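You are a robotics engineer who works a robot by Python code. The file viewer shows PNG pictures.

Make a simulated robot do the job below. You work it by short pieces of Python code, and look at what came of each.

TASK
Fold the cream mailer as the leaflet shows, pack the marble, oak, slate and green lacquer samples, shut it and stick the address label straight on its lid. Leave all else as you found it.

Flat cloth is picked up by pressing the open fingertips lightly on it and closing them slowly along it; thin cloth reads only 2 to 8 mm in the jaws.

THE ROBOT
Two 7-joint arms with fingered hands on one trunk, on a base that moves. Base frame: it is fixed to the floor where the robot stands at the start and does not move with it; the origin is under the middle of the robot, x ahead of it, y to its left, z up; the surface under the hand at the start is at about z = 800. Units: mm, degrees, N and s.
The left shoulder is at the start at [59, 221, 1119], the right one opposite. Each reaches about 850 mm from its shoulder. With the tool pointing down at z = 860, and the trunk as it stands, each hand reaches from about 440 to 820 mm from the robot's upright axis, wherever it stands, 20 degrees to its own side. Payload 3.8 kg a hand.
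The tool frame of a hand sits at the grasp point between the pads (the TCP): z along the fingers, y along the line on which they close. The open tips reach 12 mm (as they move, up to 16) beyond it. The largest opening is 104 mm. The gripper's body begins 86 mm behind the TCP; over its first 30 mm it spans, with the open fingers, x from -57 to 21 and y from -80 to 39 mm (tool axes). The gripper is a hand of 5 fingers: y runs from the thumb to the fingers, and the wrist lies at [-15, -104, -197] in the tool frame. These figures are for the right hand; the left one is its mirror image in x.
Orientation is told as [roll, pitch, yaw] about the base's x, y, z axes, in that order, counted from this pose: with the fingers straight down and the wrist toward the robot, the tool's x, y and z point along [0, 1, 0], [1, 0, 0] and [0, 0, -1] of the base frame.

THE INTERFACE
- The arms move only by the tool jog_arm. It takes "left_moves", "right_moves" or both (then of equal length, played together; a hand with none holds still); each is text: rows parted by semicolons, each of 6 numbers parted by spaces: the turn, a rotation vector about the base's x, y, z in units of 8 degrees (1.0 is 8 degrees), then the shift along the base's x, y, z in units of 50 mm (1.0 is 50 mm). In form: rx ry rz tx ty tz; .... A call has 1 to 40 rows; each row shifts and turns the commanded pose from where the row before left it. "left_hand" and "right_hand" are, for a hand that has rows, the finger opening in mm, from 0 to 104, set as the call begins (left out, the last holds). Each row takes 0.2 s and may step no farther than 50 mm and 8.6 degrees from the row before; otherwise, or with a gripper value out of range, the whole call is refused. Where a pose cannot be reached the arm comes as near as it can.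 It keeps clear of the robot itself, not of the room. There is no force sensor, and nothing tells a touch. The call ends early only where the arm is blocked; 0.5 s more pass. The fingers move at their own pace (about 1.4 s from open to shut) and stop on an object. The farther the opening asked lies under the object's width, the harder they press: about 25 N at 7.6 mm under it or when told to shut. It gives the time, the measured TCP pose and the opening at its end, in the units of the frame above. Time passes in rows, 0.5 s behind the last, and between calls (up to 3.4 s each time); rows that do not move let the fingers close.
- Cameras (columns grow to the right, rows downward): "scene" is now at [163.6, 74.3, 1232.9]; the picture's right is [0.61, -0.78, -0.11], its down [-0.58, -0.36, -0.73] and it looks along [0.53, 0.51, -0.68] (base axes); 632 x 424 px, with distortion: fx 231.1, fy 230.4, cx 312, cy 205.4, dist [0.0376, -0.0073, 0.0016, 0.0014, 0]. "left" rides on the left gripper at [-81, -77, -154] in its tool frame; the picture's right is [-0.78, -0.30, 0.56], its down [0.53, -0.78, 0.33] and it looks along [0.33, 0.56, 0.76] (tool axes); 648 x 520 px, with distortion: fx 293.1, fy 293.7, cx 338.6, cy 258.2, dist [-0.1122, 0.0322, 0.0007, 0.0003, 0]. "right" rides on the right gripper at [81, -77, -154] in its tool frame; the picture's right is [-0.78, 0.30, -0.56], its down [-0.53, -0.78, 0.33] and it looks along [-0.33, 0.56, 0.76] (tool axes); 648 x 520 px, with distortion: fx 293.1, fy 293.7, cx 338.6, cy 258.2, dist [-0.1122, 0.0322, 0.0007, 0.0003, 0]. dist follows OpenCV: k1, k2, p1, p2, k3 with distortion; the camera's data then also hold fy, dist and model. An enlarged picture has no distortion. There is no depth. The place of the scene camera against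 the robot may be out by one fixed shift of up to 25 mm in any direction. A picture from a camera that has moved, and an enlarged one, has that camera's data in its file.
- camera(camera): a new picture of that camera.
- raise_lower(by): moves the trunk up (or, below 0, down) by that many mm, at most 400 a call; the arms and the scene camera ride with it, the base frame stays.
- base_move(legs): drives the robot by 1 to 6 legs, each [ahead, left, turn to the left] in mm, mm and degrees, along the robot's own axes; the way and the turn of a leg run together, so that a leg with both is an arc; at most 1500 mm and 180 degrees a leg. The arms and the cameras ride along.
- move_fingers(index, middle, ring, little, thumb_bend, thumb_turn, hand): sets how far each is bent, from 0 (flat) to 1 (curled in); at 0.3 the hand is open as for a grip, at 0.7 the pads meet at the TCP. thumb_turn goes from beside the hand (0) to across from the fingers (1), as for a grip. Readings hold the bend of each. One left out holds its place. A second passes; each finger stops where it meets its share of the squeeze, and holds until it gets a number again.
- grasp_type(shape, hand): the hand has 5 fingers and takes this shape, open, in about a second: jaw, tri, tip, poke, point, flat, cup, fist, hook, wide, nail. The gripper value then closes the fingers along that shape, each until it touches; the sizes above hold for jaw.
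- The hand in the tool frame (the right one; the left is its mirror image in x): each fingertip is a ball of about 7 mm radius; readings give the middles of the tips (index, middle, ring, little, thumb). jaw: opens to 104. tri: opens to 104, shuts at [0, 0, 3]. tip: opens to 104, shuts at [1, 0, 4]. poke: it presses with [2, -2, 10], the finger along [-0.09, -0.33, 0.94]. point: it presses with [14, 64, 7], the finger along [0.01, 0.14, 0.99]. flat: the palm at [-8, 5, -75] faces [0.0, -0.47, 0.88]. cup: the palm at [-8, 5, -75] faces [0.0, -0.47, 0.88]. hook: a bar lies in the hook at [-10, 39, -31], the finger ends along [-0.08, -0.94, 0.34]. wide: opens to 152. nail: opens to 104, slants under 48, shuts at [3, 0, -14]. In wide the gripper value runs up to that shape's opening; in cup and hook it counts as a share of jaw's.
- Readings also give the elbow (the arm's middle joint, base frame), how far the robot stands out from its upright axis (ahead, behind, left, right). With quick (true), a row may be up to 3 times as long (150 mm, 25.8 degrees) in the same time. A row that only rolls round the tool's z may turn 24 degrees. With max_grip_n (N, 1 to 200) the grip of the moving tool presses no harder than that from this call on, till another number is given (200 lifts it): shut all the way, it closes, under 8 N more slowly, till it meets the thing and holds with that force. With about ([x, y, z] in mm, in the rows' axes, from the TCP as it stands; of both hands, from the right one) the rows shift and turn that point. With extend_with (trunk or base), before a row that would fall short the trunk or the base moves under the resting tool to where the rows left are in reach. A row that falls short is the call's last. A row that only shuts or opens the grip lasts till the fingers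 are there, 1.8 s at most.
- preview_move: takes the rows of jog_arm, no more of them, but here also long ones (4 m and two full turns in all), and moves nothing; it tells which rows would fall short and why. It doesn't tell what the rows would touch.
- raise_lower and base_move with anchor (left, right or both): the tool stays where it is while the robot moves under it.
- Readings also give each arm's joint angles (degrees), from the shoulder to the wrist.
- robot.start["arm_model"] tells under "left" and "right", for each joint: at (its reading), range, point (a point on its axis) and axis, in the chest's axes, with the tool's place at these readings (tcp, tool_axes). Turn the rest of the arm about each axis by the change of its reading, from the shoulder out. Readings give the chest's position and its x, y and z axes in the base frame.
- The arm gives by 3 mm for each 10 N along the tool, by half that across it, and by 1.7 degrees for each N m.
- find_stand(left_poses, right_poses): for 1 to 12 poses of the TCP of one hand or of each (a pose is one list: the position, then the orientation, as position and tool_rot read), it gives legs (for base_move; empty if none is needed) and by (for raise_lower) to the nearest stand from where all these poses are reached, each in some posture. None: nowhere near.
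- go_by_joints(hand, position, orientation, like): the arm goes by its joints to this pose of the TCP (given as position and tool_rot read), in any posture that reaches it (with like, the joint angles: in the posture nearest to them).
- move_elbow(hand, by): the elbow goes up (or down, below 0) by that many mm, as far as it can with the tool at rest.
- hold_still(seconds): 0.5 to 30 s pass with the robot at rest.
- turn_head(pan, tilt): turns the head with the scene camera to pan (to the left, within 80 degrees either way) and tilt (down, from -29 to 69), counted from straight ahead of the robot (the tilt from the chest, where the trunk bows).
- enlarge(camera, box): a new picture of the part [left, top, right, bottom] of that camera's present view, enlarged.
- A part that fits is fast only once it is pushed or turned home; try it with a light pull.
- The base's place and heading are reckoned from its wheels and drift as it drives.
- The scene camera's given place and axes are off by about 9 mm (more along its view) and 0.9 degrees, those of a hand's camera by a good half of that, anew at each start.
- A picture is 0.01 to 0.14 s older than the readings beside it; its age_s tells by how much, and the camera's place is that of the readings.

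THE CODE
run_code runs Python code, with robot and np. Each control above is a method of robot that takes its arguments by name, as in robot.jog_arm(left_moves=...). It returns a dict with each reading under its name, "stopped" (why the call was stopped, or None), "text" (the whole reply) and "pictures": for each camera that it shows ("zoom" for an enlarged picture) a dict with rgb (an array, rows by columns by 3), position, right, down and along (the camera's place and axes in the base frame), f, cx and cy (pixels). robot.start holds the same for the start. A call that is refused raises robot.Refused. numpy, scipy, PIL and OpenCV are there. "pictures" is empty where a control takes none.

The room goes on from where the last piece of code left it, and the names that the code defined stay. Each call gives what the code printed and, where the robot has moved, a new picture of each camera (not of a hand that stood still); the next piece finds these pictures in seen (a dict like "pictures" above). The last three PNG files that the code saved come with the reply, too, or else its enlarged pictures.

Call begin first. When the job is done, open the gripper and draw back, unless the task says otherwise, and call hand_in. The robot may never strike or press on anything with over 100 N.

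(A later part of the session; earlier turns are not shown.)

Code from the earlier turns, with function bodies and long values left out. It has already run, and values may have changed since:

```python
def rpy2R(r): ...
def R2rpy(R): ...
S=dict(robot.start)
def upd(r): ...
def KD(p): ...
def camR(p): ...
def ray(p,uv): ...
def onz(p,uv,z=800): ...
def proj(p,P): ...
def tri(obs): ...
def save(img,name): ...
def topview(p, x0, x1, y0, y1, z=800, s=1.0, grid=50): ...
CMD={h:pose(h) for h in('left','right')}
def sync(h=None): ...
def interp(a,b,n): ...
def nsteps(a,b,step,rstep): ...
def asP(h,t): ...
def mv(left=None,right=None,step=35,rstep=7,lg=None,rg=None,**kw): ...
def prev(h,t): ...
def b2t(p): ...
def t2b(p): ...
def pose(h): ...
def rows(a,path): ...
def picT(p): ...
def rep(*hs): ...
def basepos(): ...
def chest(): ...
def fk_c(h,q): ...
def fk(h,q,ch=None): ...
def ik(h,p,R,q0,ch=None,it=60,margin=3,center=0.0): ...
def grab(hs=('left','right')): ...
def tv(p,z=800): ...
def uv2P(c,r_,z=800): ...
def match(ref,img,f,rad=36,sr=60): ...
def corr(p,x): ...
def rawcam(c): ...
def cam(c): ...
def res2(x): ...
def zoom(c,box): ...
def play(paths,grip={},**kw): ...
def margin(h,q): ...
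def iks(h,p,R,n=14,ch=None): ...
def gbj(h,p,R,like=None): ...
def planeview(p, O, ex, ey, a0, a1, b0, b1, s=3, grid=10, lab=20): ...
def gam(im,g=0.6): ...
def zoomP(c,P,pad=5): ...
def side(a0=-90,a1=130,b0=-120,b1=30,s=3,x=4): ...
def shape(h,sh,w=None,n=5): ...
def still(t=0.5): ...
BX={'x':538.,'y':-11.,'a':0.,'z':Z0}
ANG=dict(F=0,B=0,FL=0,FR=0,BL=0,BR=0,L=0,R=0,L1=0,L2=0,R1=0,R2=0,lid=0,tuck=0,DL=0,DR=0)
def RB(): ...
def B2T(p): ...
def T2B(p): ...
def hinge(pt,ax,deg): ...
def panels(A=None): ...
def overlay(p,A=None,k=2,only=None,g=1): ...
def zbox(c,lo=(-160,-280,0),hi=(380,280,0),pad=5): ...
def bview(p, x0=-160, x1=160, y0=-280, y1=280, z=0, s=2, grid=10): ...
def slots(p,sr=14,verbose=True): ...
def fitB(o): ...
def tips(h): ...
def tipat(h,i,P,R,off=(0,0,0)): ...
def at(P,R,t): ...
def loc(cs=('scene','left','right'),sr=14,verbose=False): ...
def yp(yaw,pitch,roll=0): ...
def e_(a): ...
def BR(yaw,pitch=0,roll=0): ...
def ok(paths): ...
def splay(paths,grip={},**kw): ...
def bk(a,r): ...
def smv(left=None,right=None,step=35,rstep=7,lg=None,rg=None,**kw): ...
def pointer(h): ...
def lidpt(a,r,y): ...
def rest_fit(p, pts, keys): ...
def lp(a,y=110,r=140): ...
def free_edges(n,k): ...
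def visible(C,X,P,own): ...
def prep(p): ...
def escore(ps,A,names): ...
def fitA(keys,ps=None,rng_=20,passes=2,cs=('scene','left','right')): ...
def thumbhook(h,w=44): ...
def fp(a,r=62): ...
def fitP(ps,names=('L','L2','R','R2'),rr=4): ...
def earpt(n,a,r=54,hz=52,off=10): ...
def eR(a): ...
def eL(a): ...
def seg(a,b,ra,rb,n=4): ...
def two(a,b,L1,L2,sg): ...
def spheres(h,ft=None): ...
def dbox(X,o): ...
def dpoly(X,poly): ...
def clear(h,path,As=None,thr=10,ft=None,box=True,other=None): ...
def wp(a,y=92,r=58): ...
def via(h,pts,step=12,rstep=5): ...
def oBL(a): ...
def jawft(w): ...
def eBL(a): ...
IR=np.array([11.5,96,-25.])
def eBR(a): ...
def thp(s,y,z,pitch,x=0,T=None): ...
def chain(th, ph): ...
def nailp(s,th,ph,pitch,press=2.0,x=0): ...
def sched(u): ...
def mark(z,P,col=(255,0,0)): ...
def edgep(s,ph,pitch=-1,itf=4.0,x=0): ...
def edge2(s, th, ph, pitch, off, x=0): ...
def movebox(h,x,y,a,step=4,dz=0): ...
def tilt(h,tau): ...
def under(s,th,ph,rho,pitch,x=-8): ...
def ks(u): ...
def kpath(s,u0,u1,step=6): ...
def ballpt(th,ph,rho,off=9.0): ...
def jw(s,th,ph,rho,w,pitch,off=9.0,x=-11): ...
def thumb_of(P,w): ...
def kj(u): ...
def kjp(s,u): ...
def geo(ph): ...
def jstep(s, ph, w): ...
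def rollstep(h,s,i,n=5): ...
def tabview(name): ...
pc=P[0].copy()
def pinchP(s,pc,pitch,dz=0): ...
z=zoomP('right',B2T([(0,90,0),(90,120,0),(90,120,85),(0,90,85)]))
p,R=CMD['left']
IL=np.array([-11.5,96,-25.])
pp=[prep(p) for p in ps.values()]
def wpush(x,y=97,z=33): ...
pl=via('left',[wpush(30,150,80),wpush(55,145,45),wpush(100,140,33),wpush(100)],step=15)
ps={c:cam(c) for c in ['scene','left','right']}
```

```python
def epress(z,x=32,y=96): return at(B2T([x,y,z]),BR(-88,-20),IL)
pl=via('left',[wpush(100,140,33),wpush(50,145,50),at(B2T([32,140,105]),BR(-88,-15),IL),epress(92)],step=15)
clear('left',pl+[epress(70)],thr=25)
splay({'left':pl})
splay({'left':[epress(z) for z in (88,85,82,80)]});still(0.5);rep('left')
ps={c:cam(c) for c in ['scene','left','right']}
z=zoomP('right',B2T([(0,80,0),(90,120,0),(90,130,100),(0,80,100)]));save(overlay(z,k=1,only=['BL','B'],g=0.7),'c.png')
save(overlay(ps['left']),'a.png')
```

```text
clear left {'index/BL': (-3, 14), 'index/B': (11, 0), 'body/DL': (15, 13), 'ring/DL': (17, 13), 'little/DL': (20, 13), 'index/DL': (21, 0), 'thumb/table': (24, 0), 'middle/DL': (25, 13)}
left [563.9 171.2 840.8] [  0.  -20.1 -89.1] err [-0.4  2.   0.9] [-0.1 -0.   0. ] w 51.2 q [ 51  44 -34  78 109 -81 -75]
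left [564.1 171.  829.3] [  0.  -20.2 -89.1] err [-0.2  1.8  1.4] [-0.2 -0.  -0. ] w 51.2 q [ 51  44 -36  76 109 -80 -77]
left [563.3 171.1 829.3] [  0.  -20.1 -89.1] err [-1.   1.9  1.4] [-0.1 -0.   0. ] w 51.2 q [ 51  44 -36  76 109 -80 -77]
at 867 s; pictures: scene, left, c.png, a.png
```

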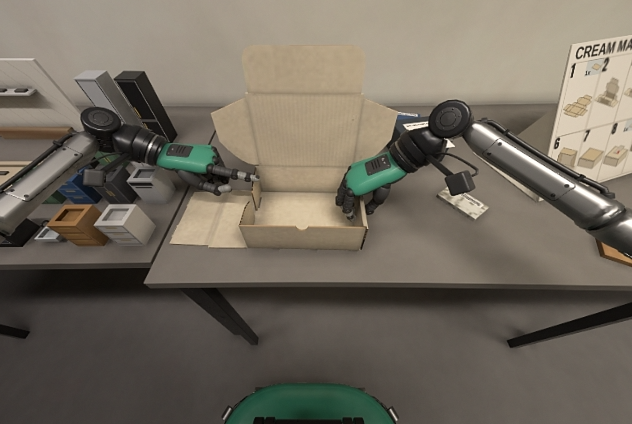

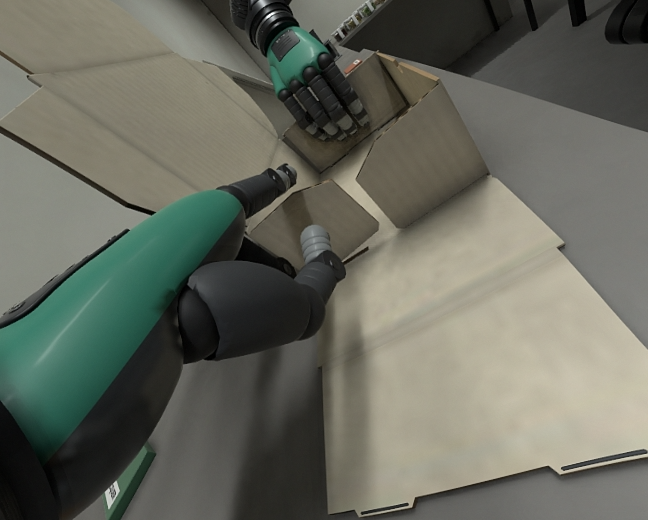

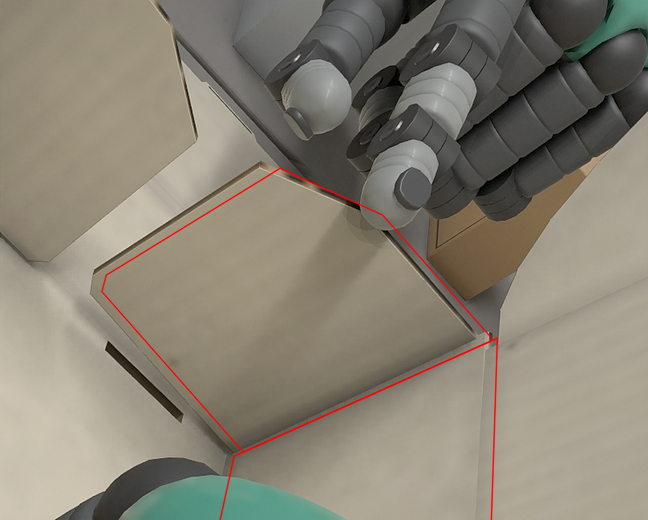

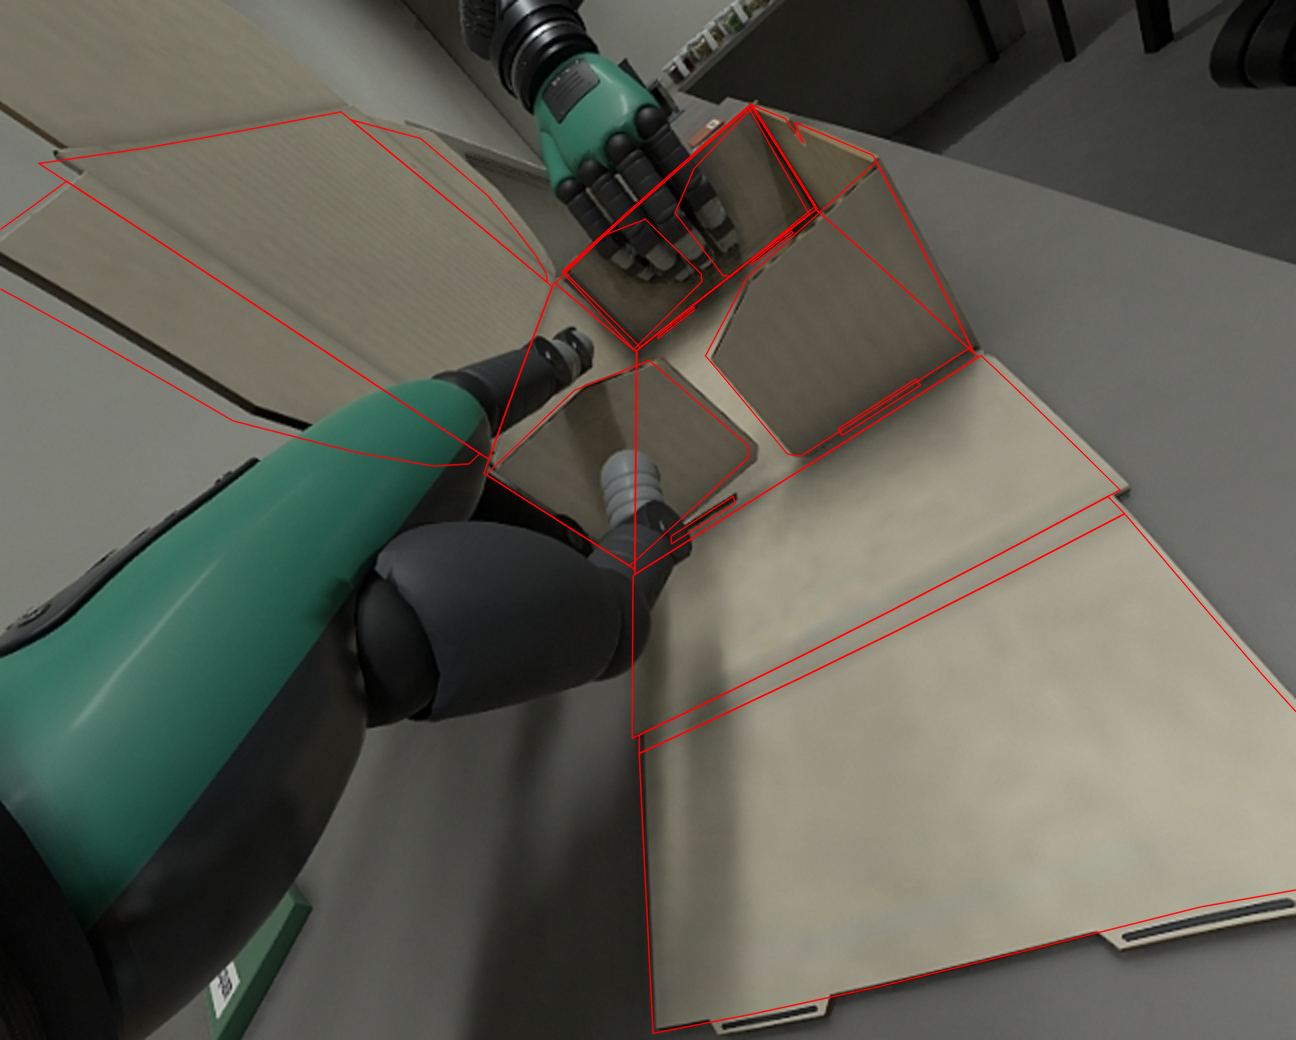

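```python
PR0=at(B2T([-11,-109.5,24]),BR(90),np.array([0,0,3.0]))
play({'right':[CMD['right']]*3},{'right':24})
splay({'right':interp(CMD['right'],PR0,3)})
splay({'left':[epress(z,x=32-(80-z)*0.6) for z in (78,76,74,72,70,69)]});still(0.5);rep()
ps={c:cam(c) for c in ['scene','left','right']}
ANG.update(B=89)
z=zoomP('right',B2T([(0,80,0),(90,120,0),(90,130,100),(0,80,100)]));save(overlay(z,k=1,only=['BL','B'],g=0.7),'c.png')
for w in (18,12,6):
    play({'right':[PR0]*3},{'right':w},max_grip_n=10)
still(0.5);rep('right');print(S['right_fingertips'])
z=zoomP('left',B2T([(80,-95,0),(80,-112,10),(10,-95,0),(10,-112,10)]));z2=zoomP('right',B2T([(-84,-95,60),(-84,-122,60),(-58,-95,80),(-58,-122,80)]))
save(np.hstack([gam(z['rgb'],0.5),gam(z2['rgb'],0.6)]),'a.png')
```

```text
right [ 509.3 -117.1  829.2] [-0.1 -0.1 88.9] err [ 2.1  0.1 -2. ] [ 0.1 -0.1 -0. ] w 26.3 q [ 57  43 -50 100  88 -75 -48]
left [556.6 170.9 818.8] [  0.1 -20.2 -89.1] err [-1.1  1.6  1.9] [-0.2 -0.1  0. ] w 51.2 q [ 49  44 -35  78 109 -79 -78]
left [556.4 170.9 818.9] [  0.1 -20.2 -89.2] err [-1.3  1.6  2. ] [-0.2 -0.1 -0.1] w 51.7 q [ 49  44 -35  78 109 -79 -78]
right [ 508.9 -117.   829.3] [-0.2  0.  89.1] err [ 1.7  0.3 -1.9] [-0.  -0.2  0.2] w 25.7 q [ 57  44 -50 100  88 -75 -48]
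right [ 509.1 -117.   829.2] [-0.2  0.  89.1] err [ 2.   0.3 -2. ] [-0.  -0.2  0.2] w 6.4 q [ 57  44 -50 100  88 -75 -48]
[[6.3, 9.9, 3.6], [-11.5, 10.4, 4.1], [-26.7, 12.3, 1.0], [-42.8, 11.5, -11.2], [-0.2, -10.4, 2.6]]
at 876 s; pictures: scene, right, left, c.png, a.png
```

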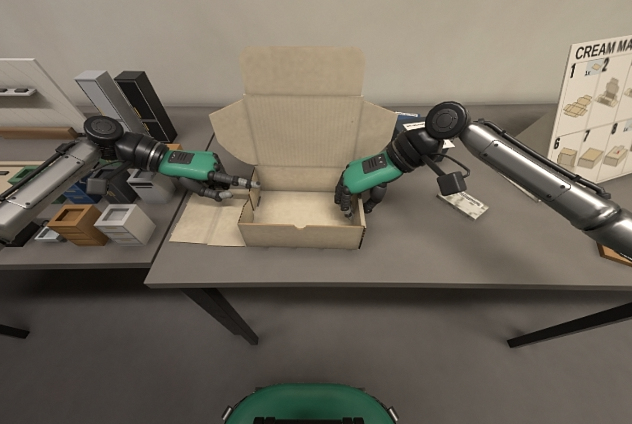

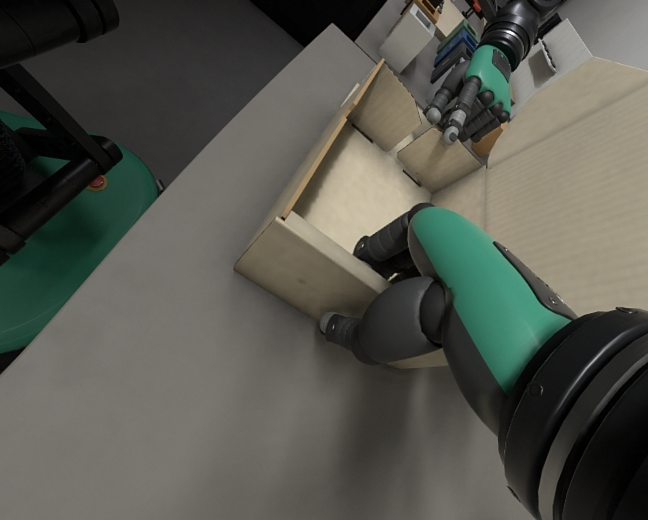

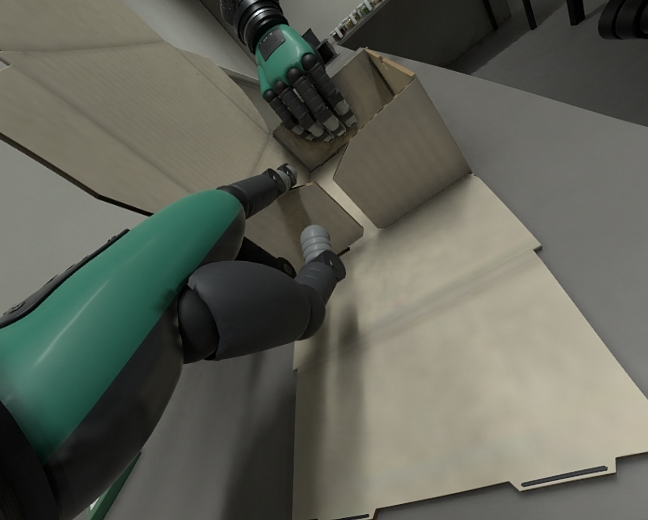

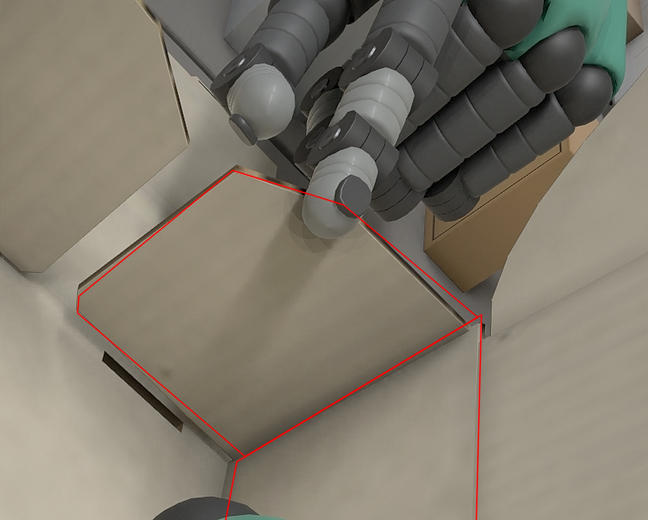

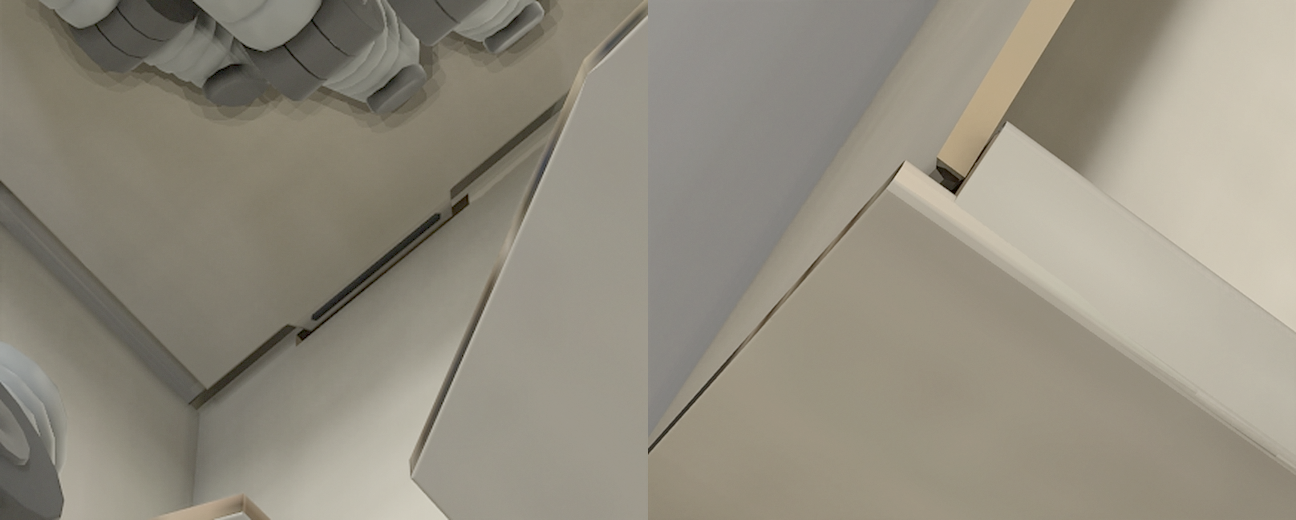

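```python
def tabb(): 
    z=zoomP('left',B2T([(70,-98,0),(70,-110,8),(15,-98,0),(15,-110,8)]));return gam(z['rgb'],0.5)
pc=CMD['right'][0].copy()
ims=[tabb()]
splay({'right':[pinchP(-1,pc,a,dz=-a/4) for a in (2,4,6,8)]});still(0.5);ims.append(tabb())
splay({'right':[pinchP(-1,pc,a,dz=-a/3.5) for a in (10,12,14,16)]});still(0.5);ims.append(tabb());print(S['right_fingertips'])
play({'right':[CMD['right']]*3},{'right':0},max_grip_n=20)
splay({'right':[pinchP(-1,pc,a,dz=-a/3) for a in (18,20,22)]});still(0.5);ims.append(tabb());rep('right')
save(np.vstack([np.hstack(ims[:2]),np.hstack(ims[2:])]),'a.png')
```

```text
right [ 508.4 -115.7  829.1] [-0.2  7.9 89.2] err [ 1.2  1.2 -0.1] [ 0.1 -0.2  0.3] w 8.6 q [ 61  41 -54 100  82 -80 -42]
right [ 509.2 -115.1  826.9] [-0.1 15.8 89.1] err [2.  1.3 0.4] [ 0.2 -0.1  0.2] w 7.9 q [ 65  38 -58  99  77 -85 -38]
[[5.4, 8.8, 2.8], [-11.5, 9.4, 3.2], [-27.1, 9.8, -0.4], [-42.8, 11.5, -11.2], [0.1, -11.1, 3.6]]
right [ 509.5 -114.4  826.1] [-0.3 20.4 89.1] err [2.4 1.8 2.5] [ 1.6 -0.3  0.3] w 9.3 q [ 67  35 -60  98  74 -88 -36]
right [ 509.6 -114.3  826.1] [-0.3 20.3 89.1] err [2.4 1.9 2.5] [ 1.7 -0.3  0.3] w 9.3 q [ 67  35 -60  98  74 -88 -36]
at 882 s; pictures: scene, right, a.png
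```

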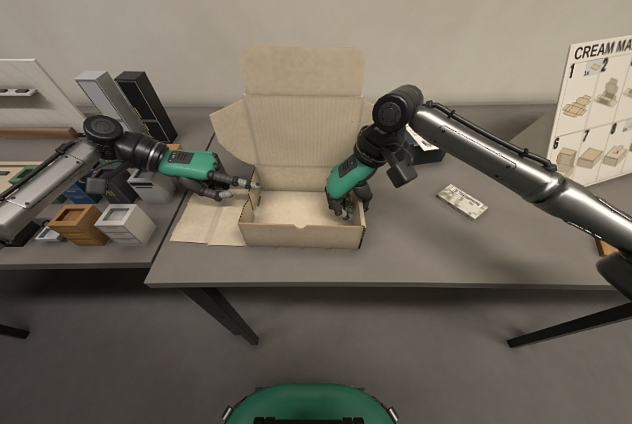

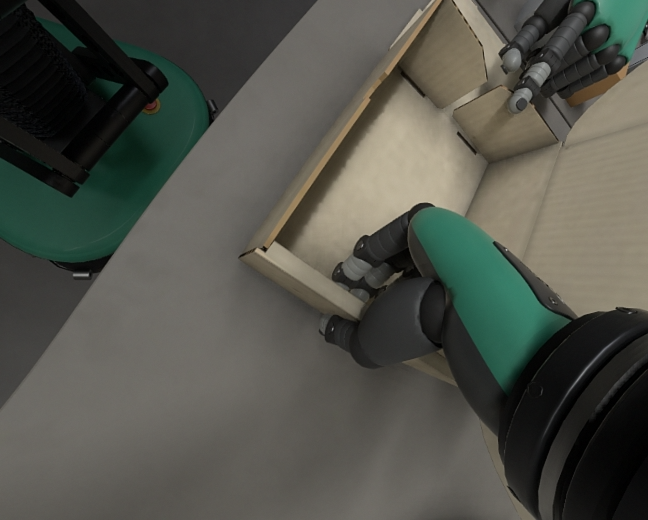

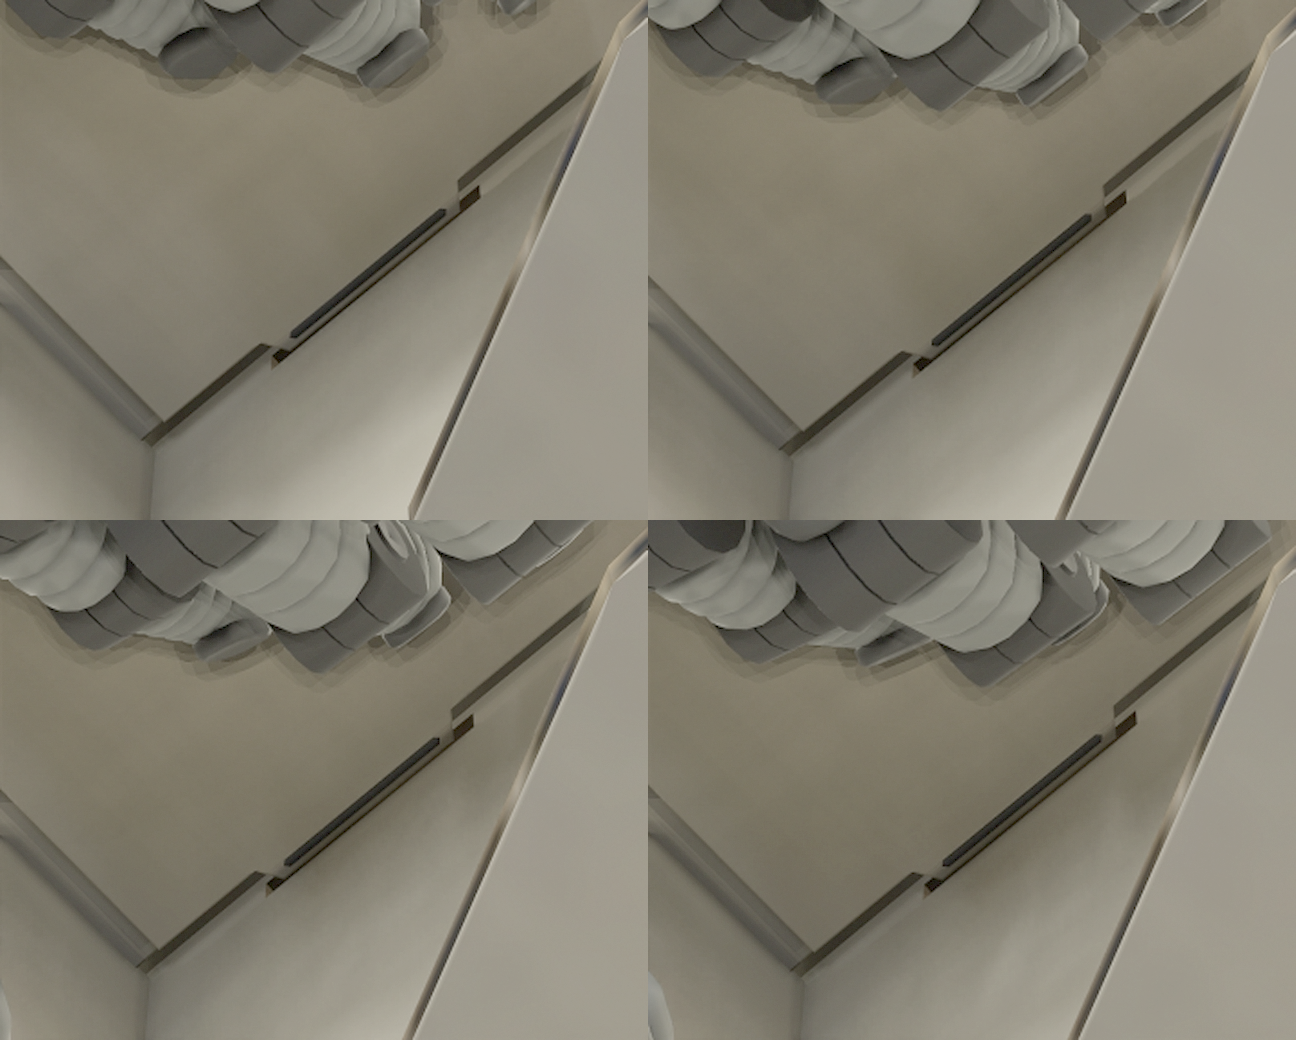

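```python
splay({'right':[pinchP(-1,pc,a,dz=-a/4) for a in (18,14,10,6,3,0)]})
ims=[]
for w,f in ((7,3),(11,3),(15,5),(22,10)):
    play({'right':[CMD['right']]*3},{'right':w},max_grip_n=f);still(0.7);ims.append(tabb());print(w,S['right_fingertips'][1],S['right_fingertips'][4])
save(np.vstack([np.hstack(ims[:2]),np.hstack(ims[2:])]),'a.png')
```

```text
right [ 509. -116.  829.] [ 0.1  0.2 88.8] err [ 1.9  1.3 -2.2] [-0.2  0.1 -0.1] w 5.9 q [ 57  44 -50 100  88 -75 -47]
7 [-11.0, 10.0, 3.8] [0.1, -12.0, 3.3]
11 [-11.0, 12.9, 3.9] [-0.2, -14.1, 3.5]
15 [-10.3, 15.6, 3.8] [0.3, -16.1, 4.7]
22 [-11.0, 17.4, 2.3] [0.6, -18.8, 3.1]
at 891 s; pictures: scene, right, a.png
```

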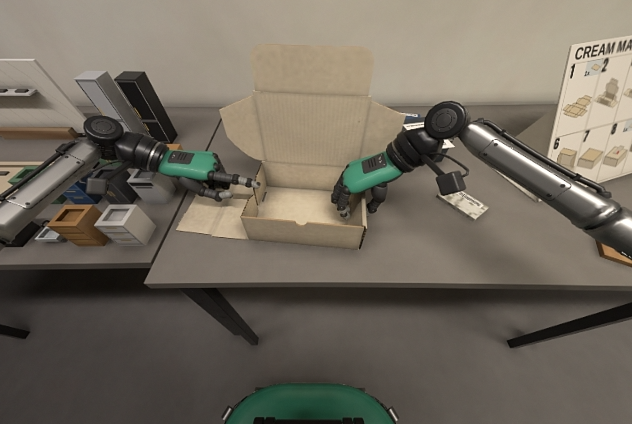

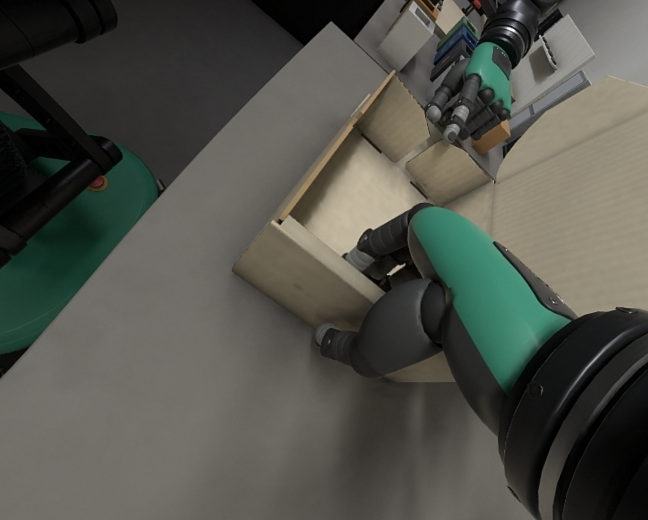

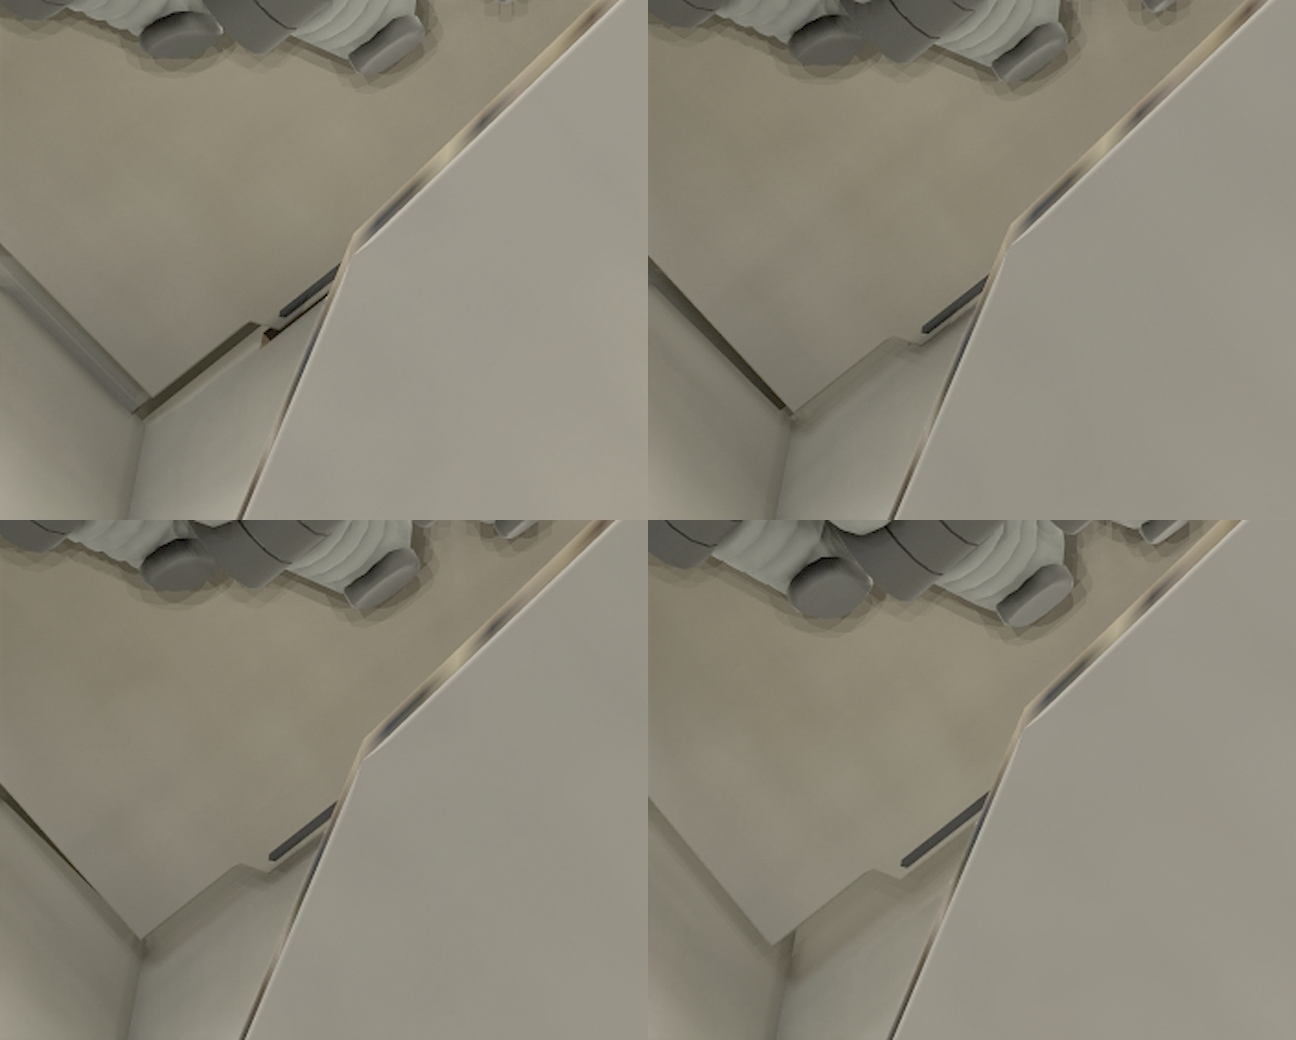

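```python
p,R=CMD['left']
splay({'left':via('left',[(p+[0,0,25],R),at(B2T([-20,60,125]),BR(-80,0),IL)],step=15)});still(0.5)
ps={c:cam(c) for c in ['scene','left','right']}
pp=[prep(p) for p in ps.values()]
BX['a']-=4;BX['x']+=6;ANG.update(B=85,R=88,R1=70,R2=100)
for rr in (6,4,2): fitP(pp,names=('L','L2','F','R','FL'),rr=rr)
fitA(['B','lid','BL'],ps=list(ps.values()),rng_=6)
print(T2B(tips('right')).round(1))
save(overlay(ps['left']),'a.png');save(overlay(ps['scene']),'b.png')
```

```text
left [495.4 148.5 904.4] [  0.5  -0.2 -81.1] err [-2.5 -0.5  0.2] [-0.1 -0.5  0. ] w 50.6 q [ 55  55 -39 109  94 -80 -40]
box {'x': 530.5, 'y': -10.2, 'a': -5.8, 'z': 804.2}
box {'x': 530.5, 'y': -10.2, 'a': -5.8, 'z': 804.2}
box {'x': 530.5, 'y': -10.2, 'a': -5.8, 'z': 804.2}
{'B': 87.0, 'lid': 2.0, 'BL': 90.0}
[[ -17.8  -92.3   21. ]
 [  -1.2  -91.6   21.2]
 [  16.6  -93.1   24.6]
 [  31.   -92.7   37.5]
 [  -9.4 -123.2   21.8]]
at 894 s; pictures: scene, right, left, a.png, b.png
```

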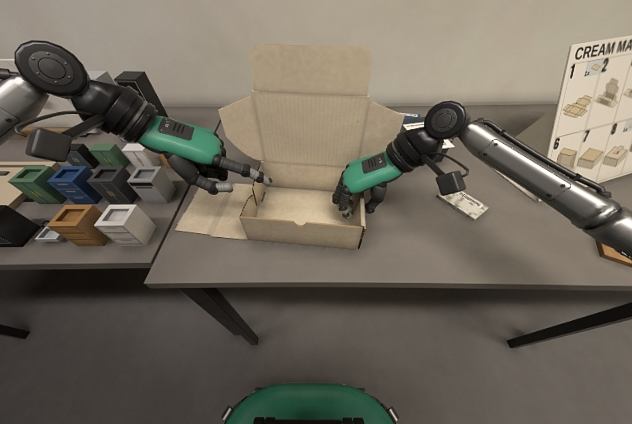

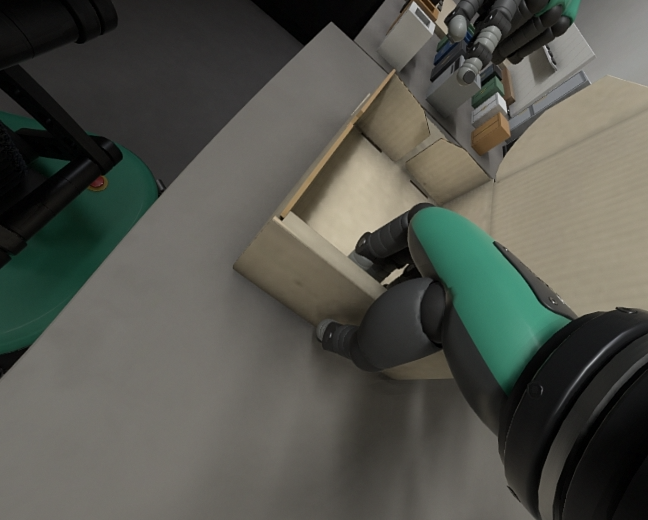

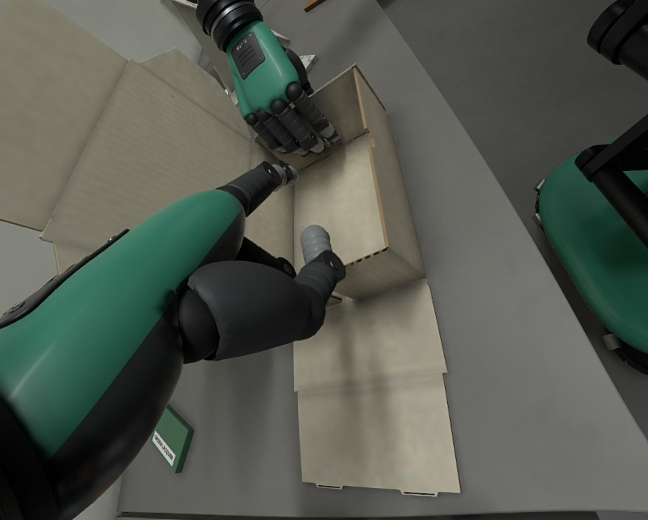

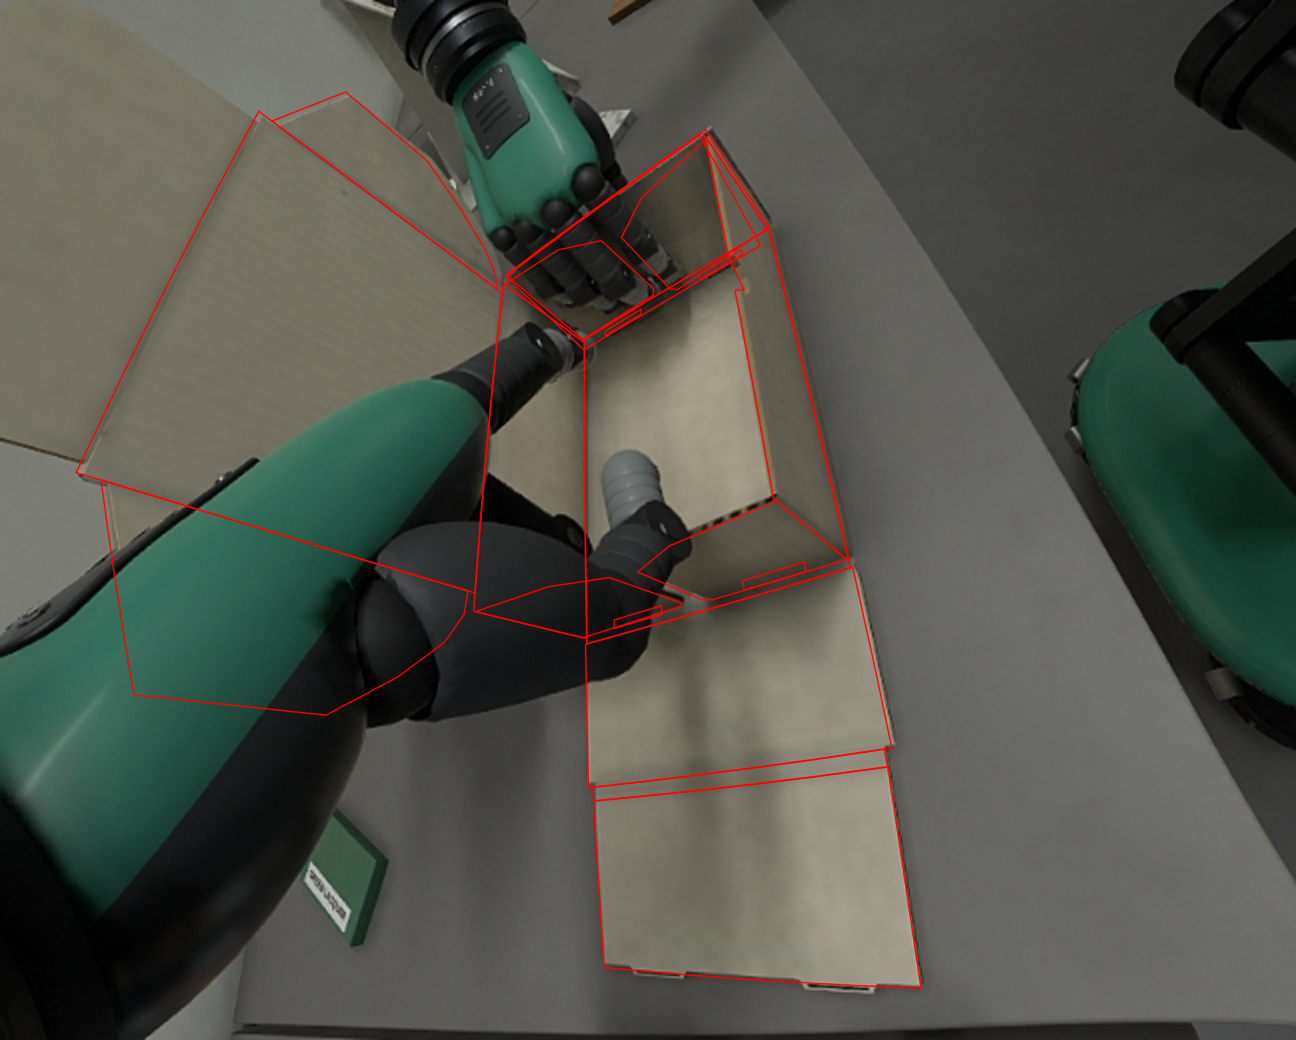

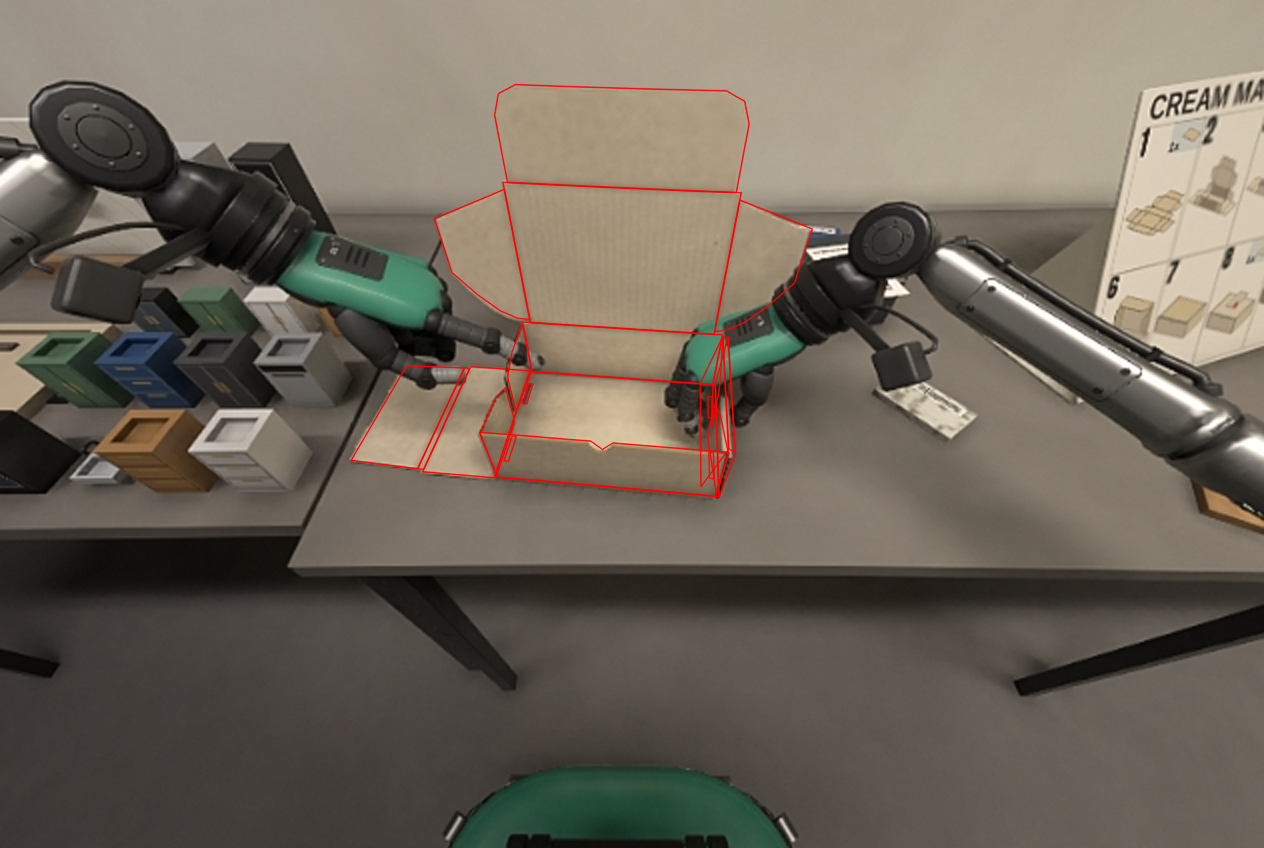

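```python
ANG.update(R=90,R1=68,R2=112)
def wallpinch(s,x,z,pitch): return at(B2T([x,s*109.7,z]),BR(-90*s,pitch),np.array([0,0,3.0]))
play({'right':[CMD['right']]*2},{'right':30},max_grip_n=10)
splay({'right':via('right',[wallpinch(-1,-4,24,-14)],step=3,rstep=3)})
for w in (20,13,7): play({'right':[CMD['right']]*3},{'right':w})
still(0.5);rep('right');print(S['right_fingertips'])
def rimp(s,z,x=-56,y=107.5,yaw=78,pitch=10): return at(B2T([x,s*y,z]),BR(s*yaw,pitch),IL if s<0 else IR)
pl=via('left',[rimp(-1,125,x=-60,y=40),rimp(-1,100)],step=15)
clear('left',pl+[rimp(-1,80)],thr=25)
print(ok({'left':pl}))
```

```text
right [ 518.8 -118.   828.9] [ -0.3 -13.9  84.2] err [ 3.4  1.7 -2.2] [-0.1 -0.3 -0.1] w 28.1 q [ 48  47 -43  99  98 -66 -55]
right [ 518.5 -117.5  828. ] [ -0.2 -13.8  84.2] err [ 3.2  2.2 -3.1] [-0.2 -0.2 -0. ] w 9.4 q [ 48  47 -43  99  98 -66 -55]
[[6.0, 10.3, 4.7], [-11.1, 10.0, 3.3], [-26.9, 9.6, 0.2], [-43.2, 10.6, -12.5], [-0.1, -11.4, 2.9]]
clear left {'index/R1': (-6, 12), 'index/R2': (-6, 12), 'index/R': (-1, 12), 'index/FR': (0, 12), 'thumb/F': (8, 12), 'index/F': (12, 12), 'middle/F': (24, 12)}
None
at 901 s; pictures: scene, right
```

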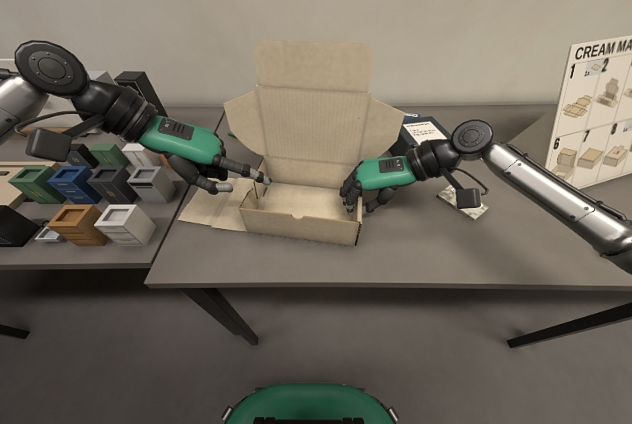

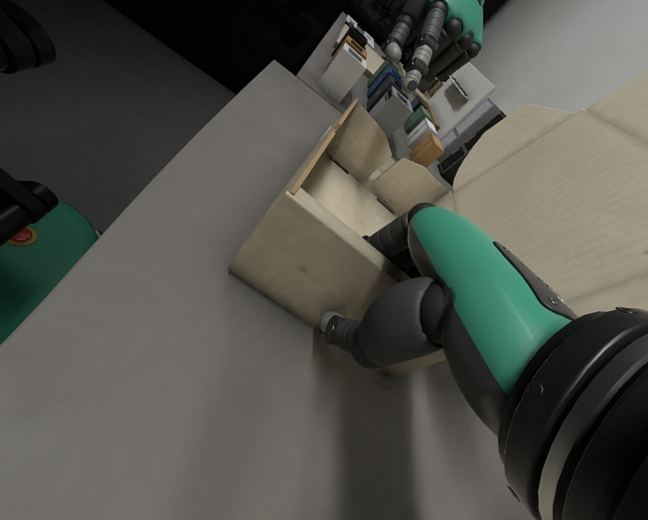

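```python
p,R=CMD['right']
Rz=lambda a:rpy2R([0,0,a])@rpy2R([0,0,0]).T
splay({'right':[(p+np.array([-1.2,-0.5,-0.2])*i,Rz(i*1.0)@R) for i in range(1,10)]});still(0.8)
ps={c:cam(c) for c in ['scene','left','right']}
pp=[prep(p) for p in ps.values()]
BX.update(x=511,y=-12,a=-1)
for rr in (8,6,4,2): fitP(pp,names=('L','L2','F','R','FL'),rr=rr)
fitA(['B','lid','BL'],ps=list(ps.values()),rng_=6)
print(T2B(tips('right')).round(1))
save(overlay(ps['left']),'a.png');save(overlay(ps['scene']),'b.png')
```

```text
right [ 505.7 -121.4  828.2] [ -0.2 -14.   93.2] err [ 1.2  2.8 -1.1] [ 0.  -0.2 -0. ] w 8.2 q [ 49  45 -43  96 102 -73 -64]
box {'x': 521.5, 'y': -12.8, 'a': -5.6, 'z': 804.2}
box {'x': 526.0, 'y': -13.2, 'a': -6.3, 'z': 804.2}
box {'x': 525.8, 'y': -13.2, 'a': -6.3, 'z': 804.2}
box {'x': 525.8, 'y': -13.2, 'a': -6.3, 'z': 804.2}
{'B': 88.0, 'lid': -0.2, 'BL': 90.0}
[[ -16.4  -99.7   22.3]
 [   1.9  -98.2   23.8]
 [  16.9  -92.7   26.6]
 [  32.6  -96.4   38.5]
 [  -6.1 -120.    17.4]]
at 904 s; pictures: scene, right, a.png, b.png
```

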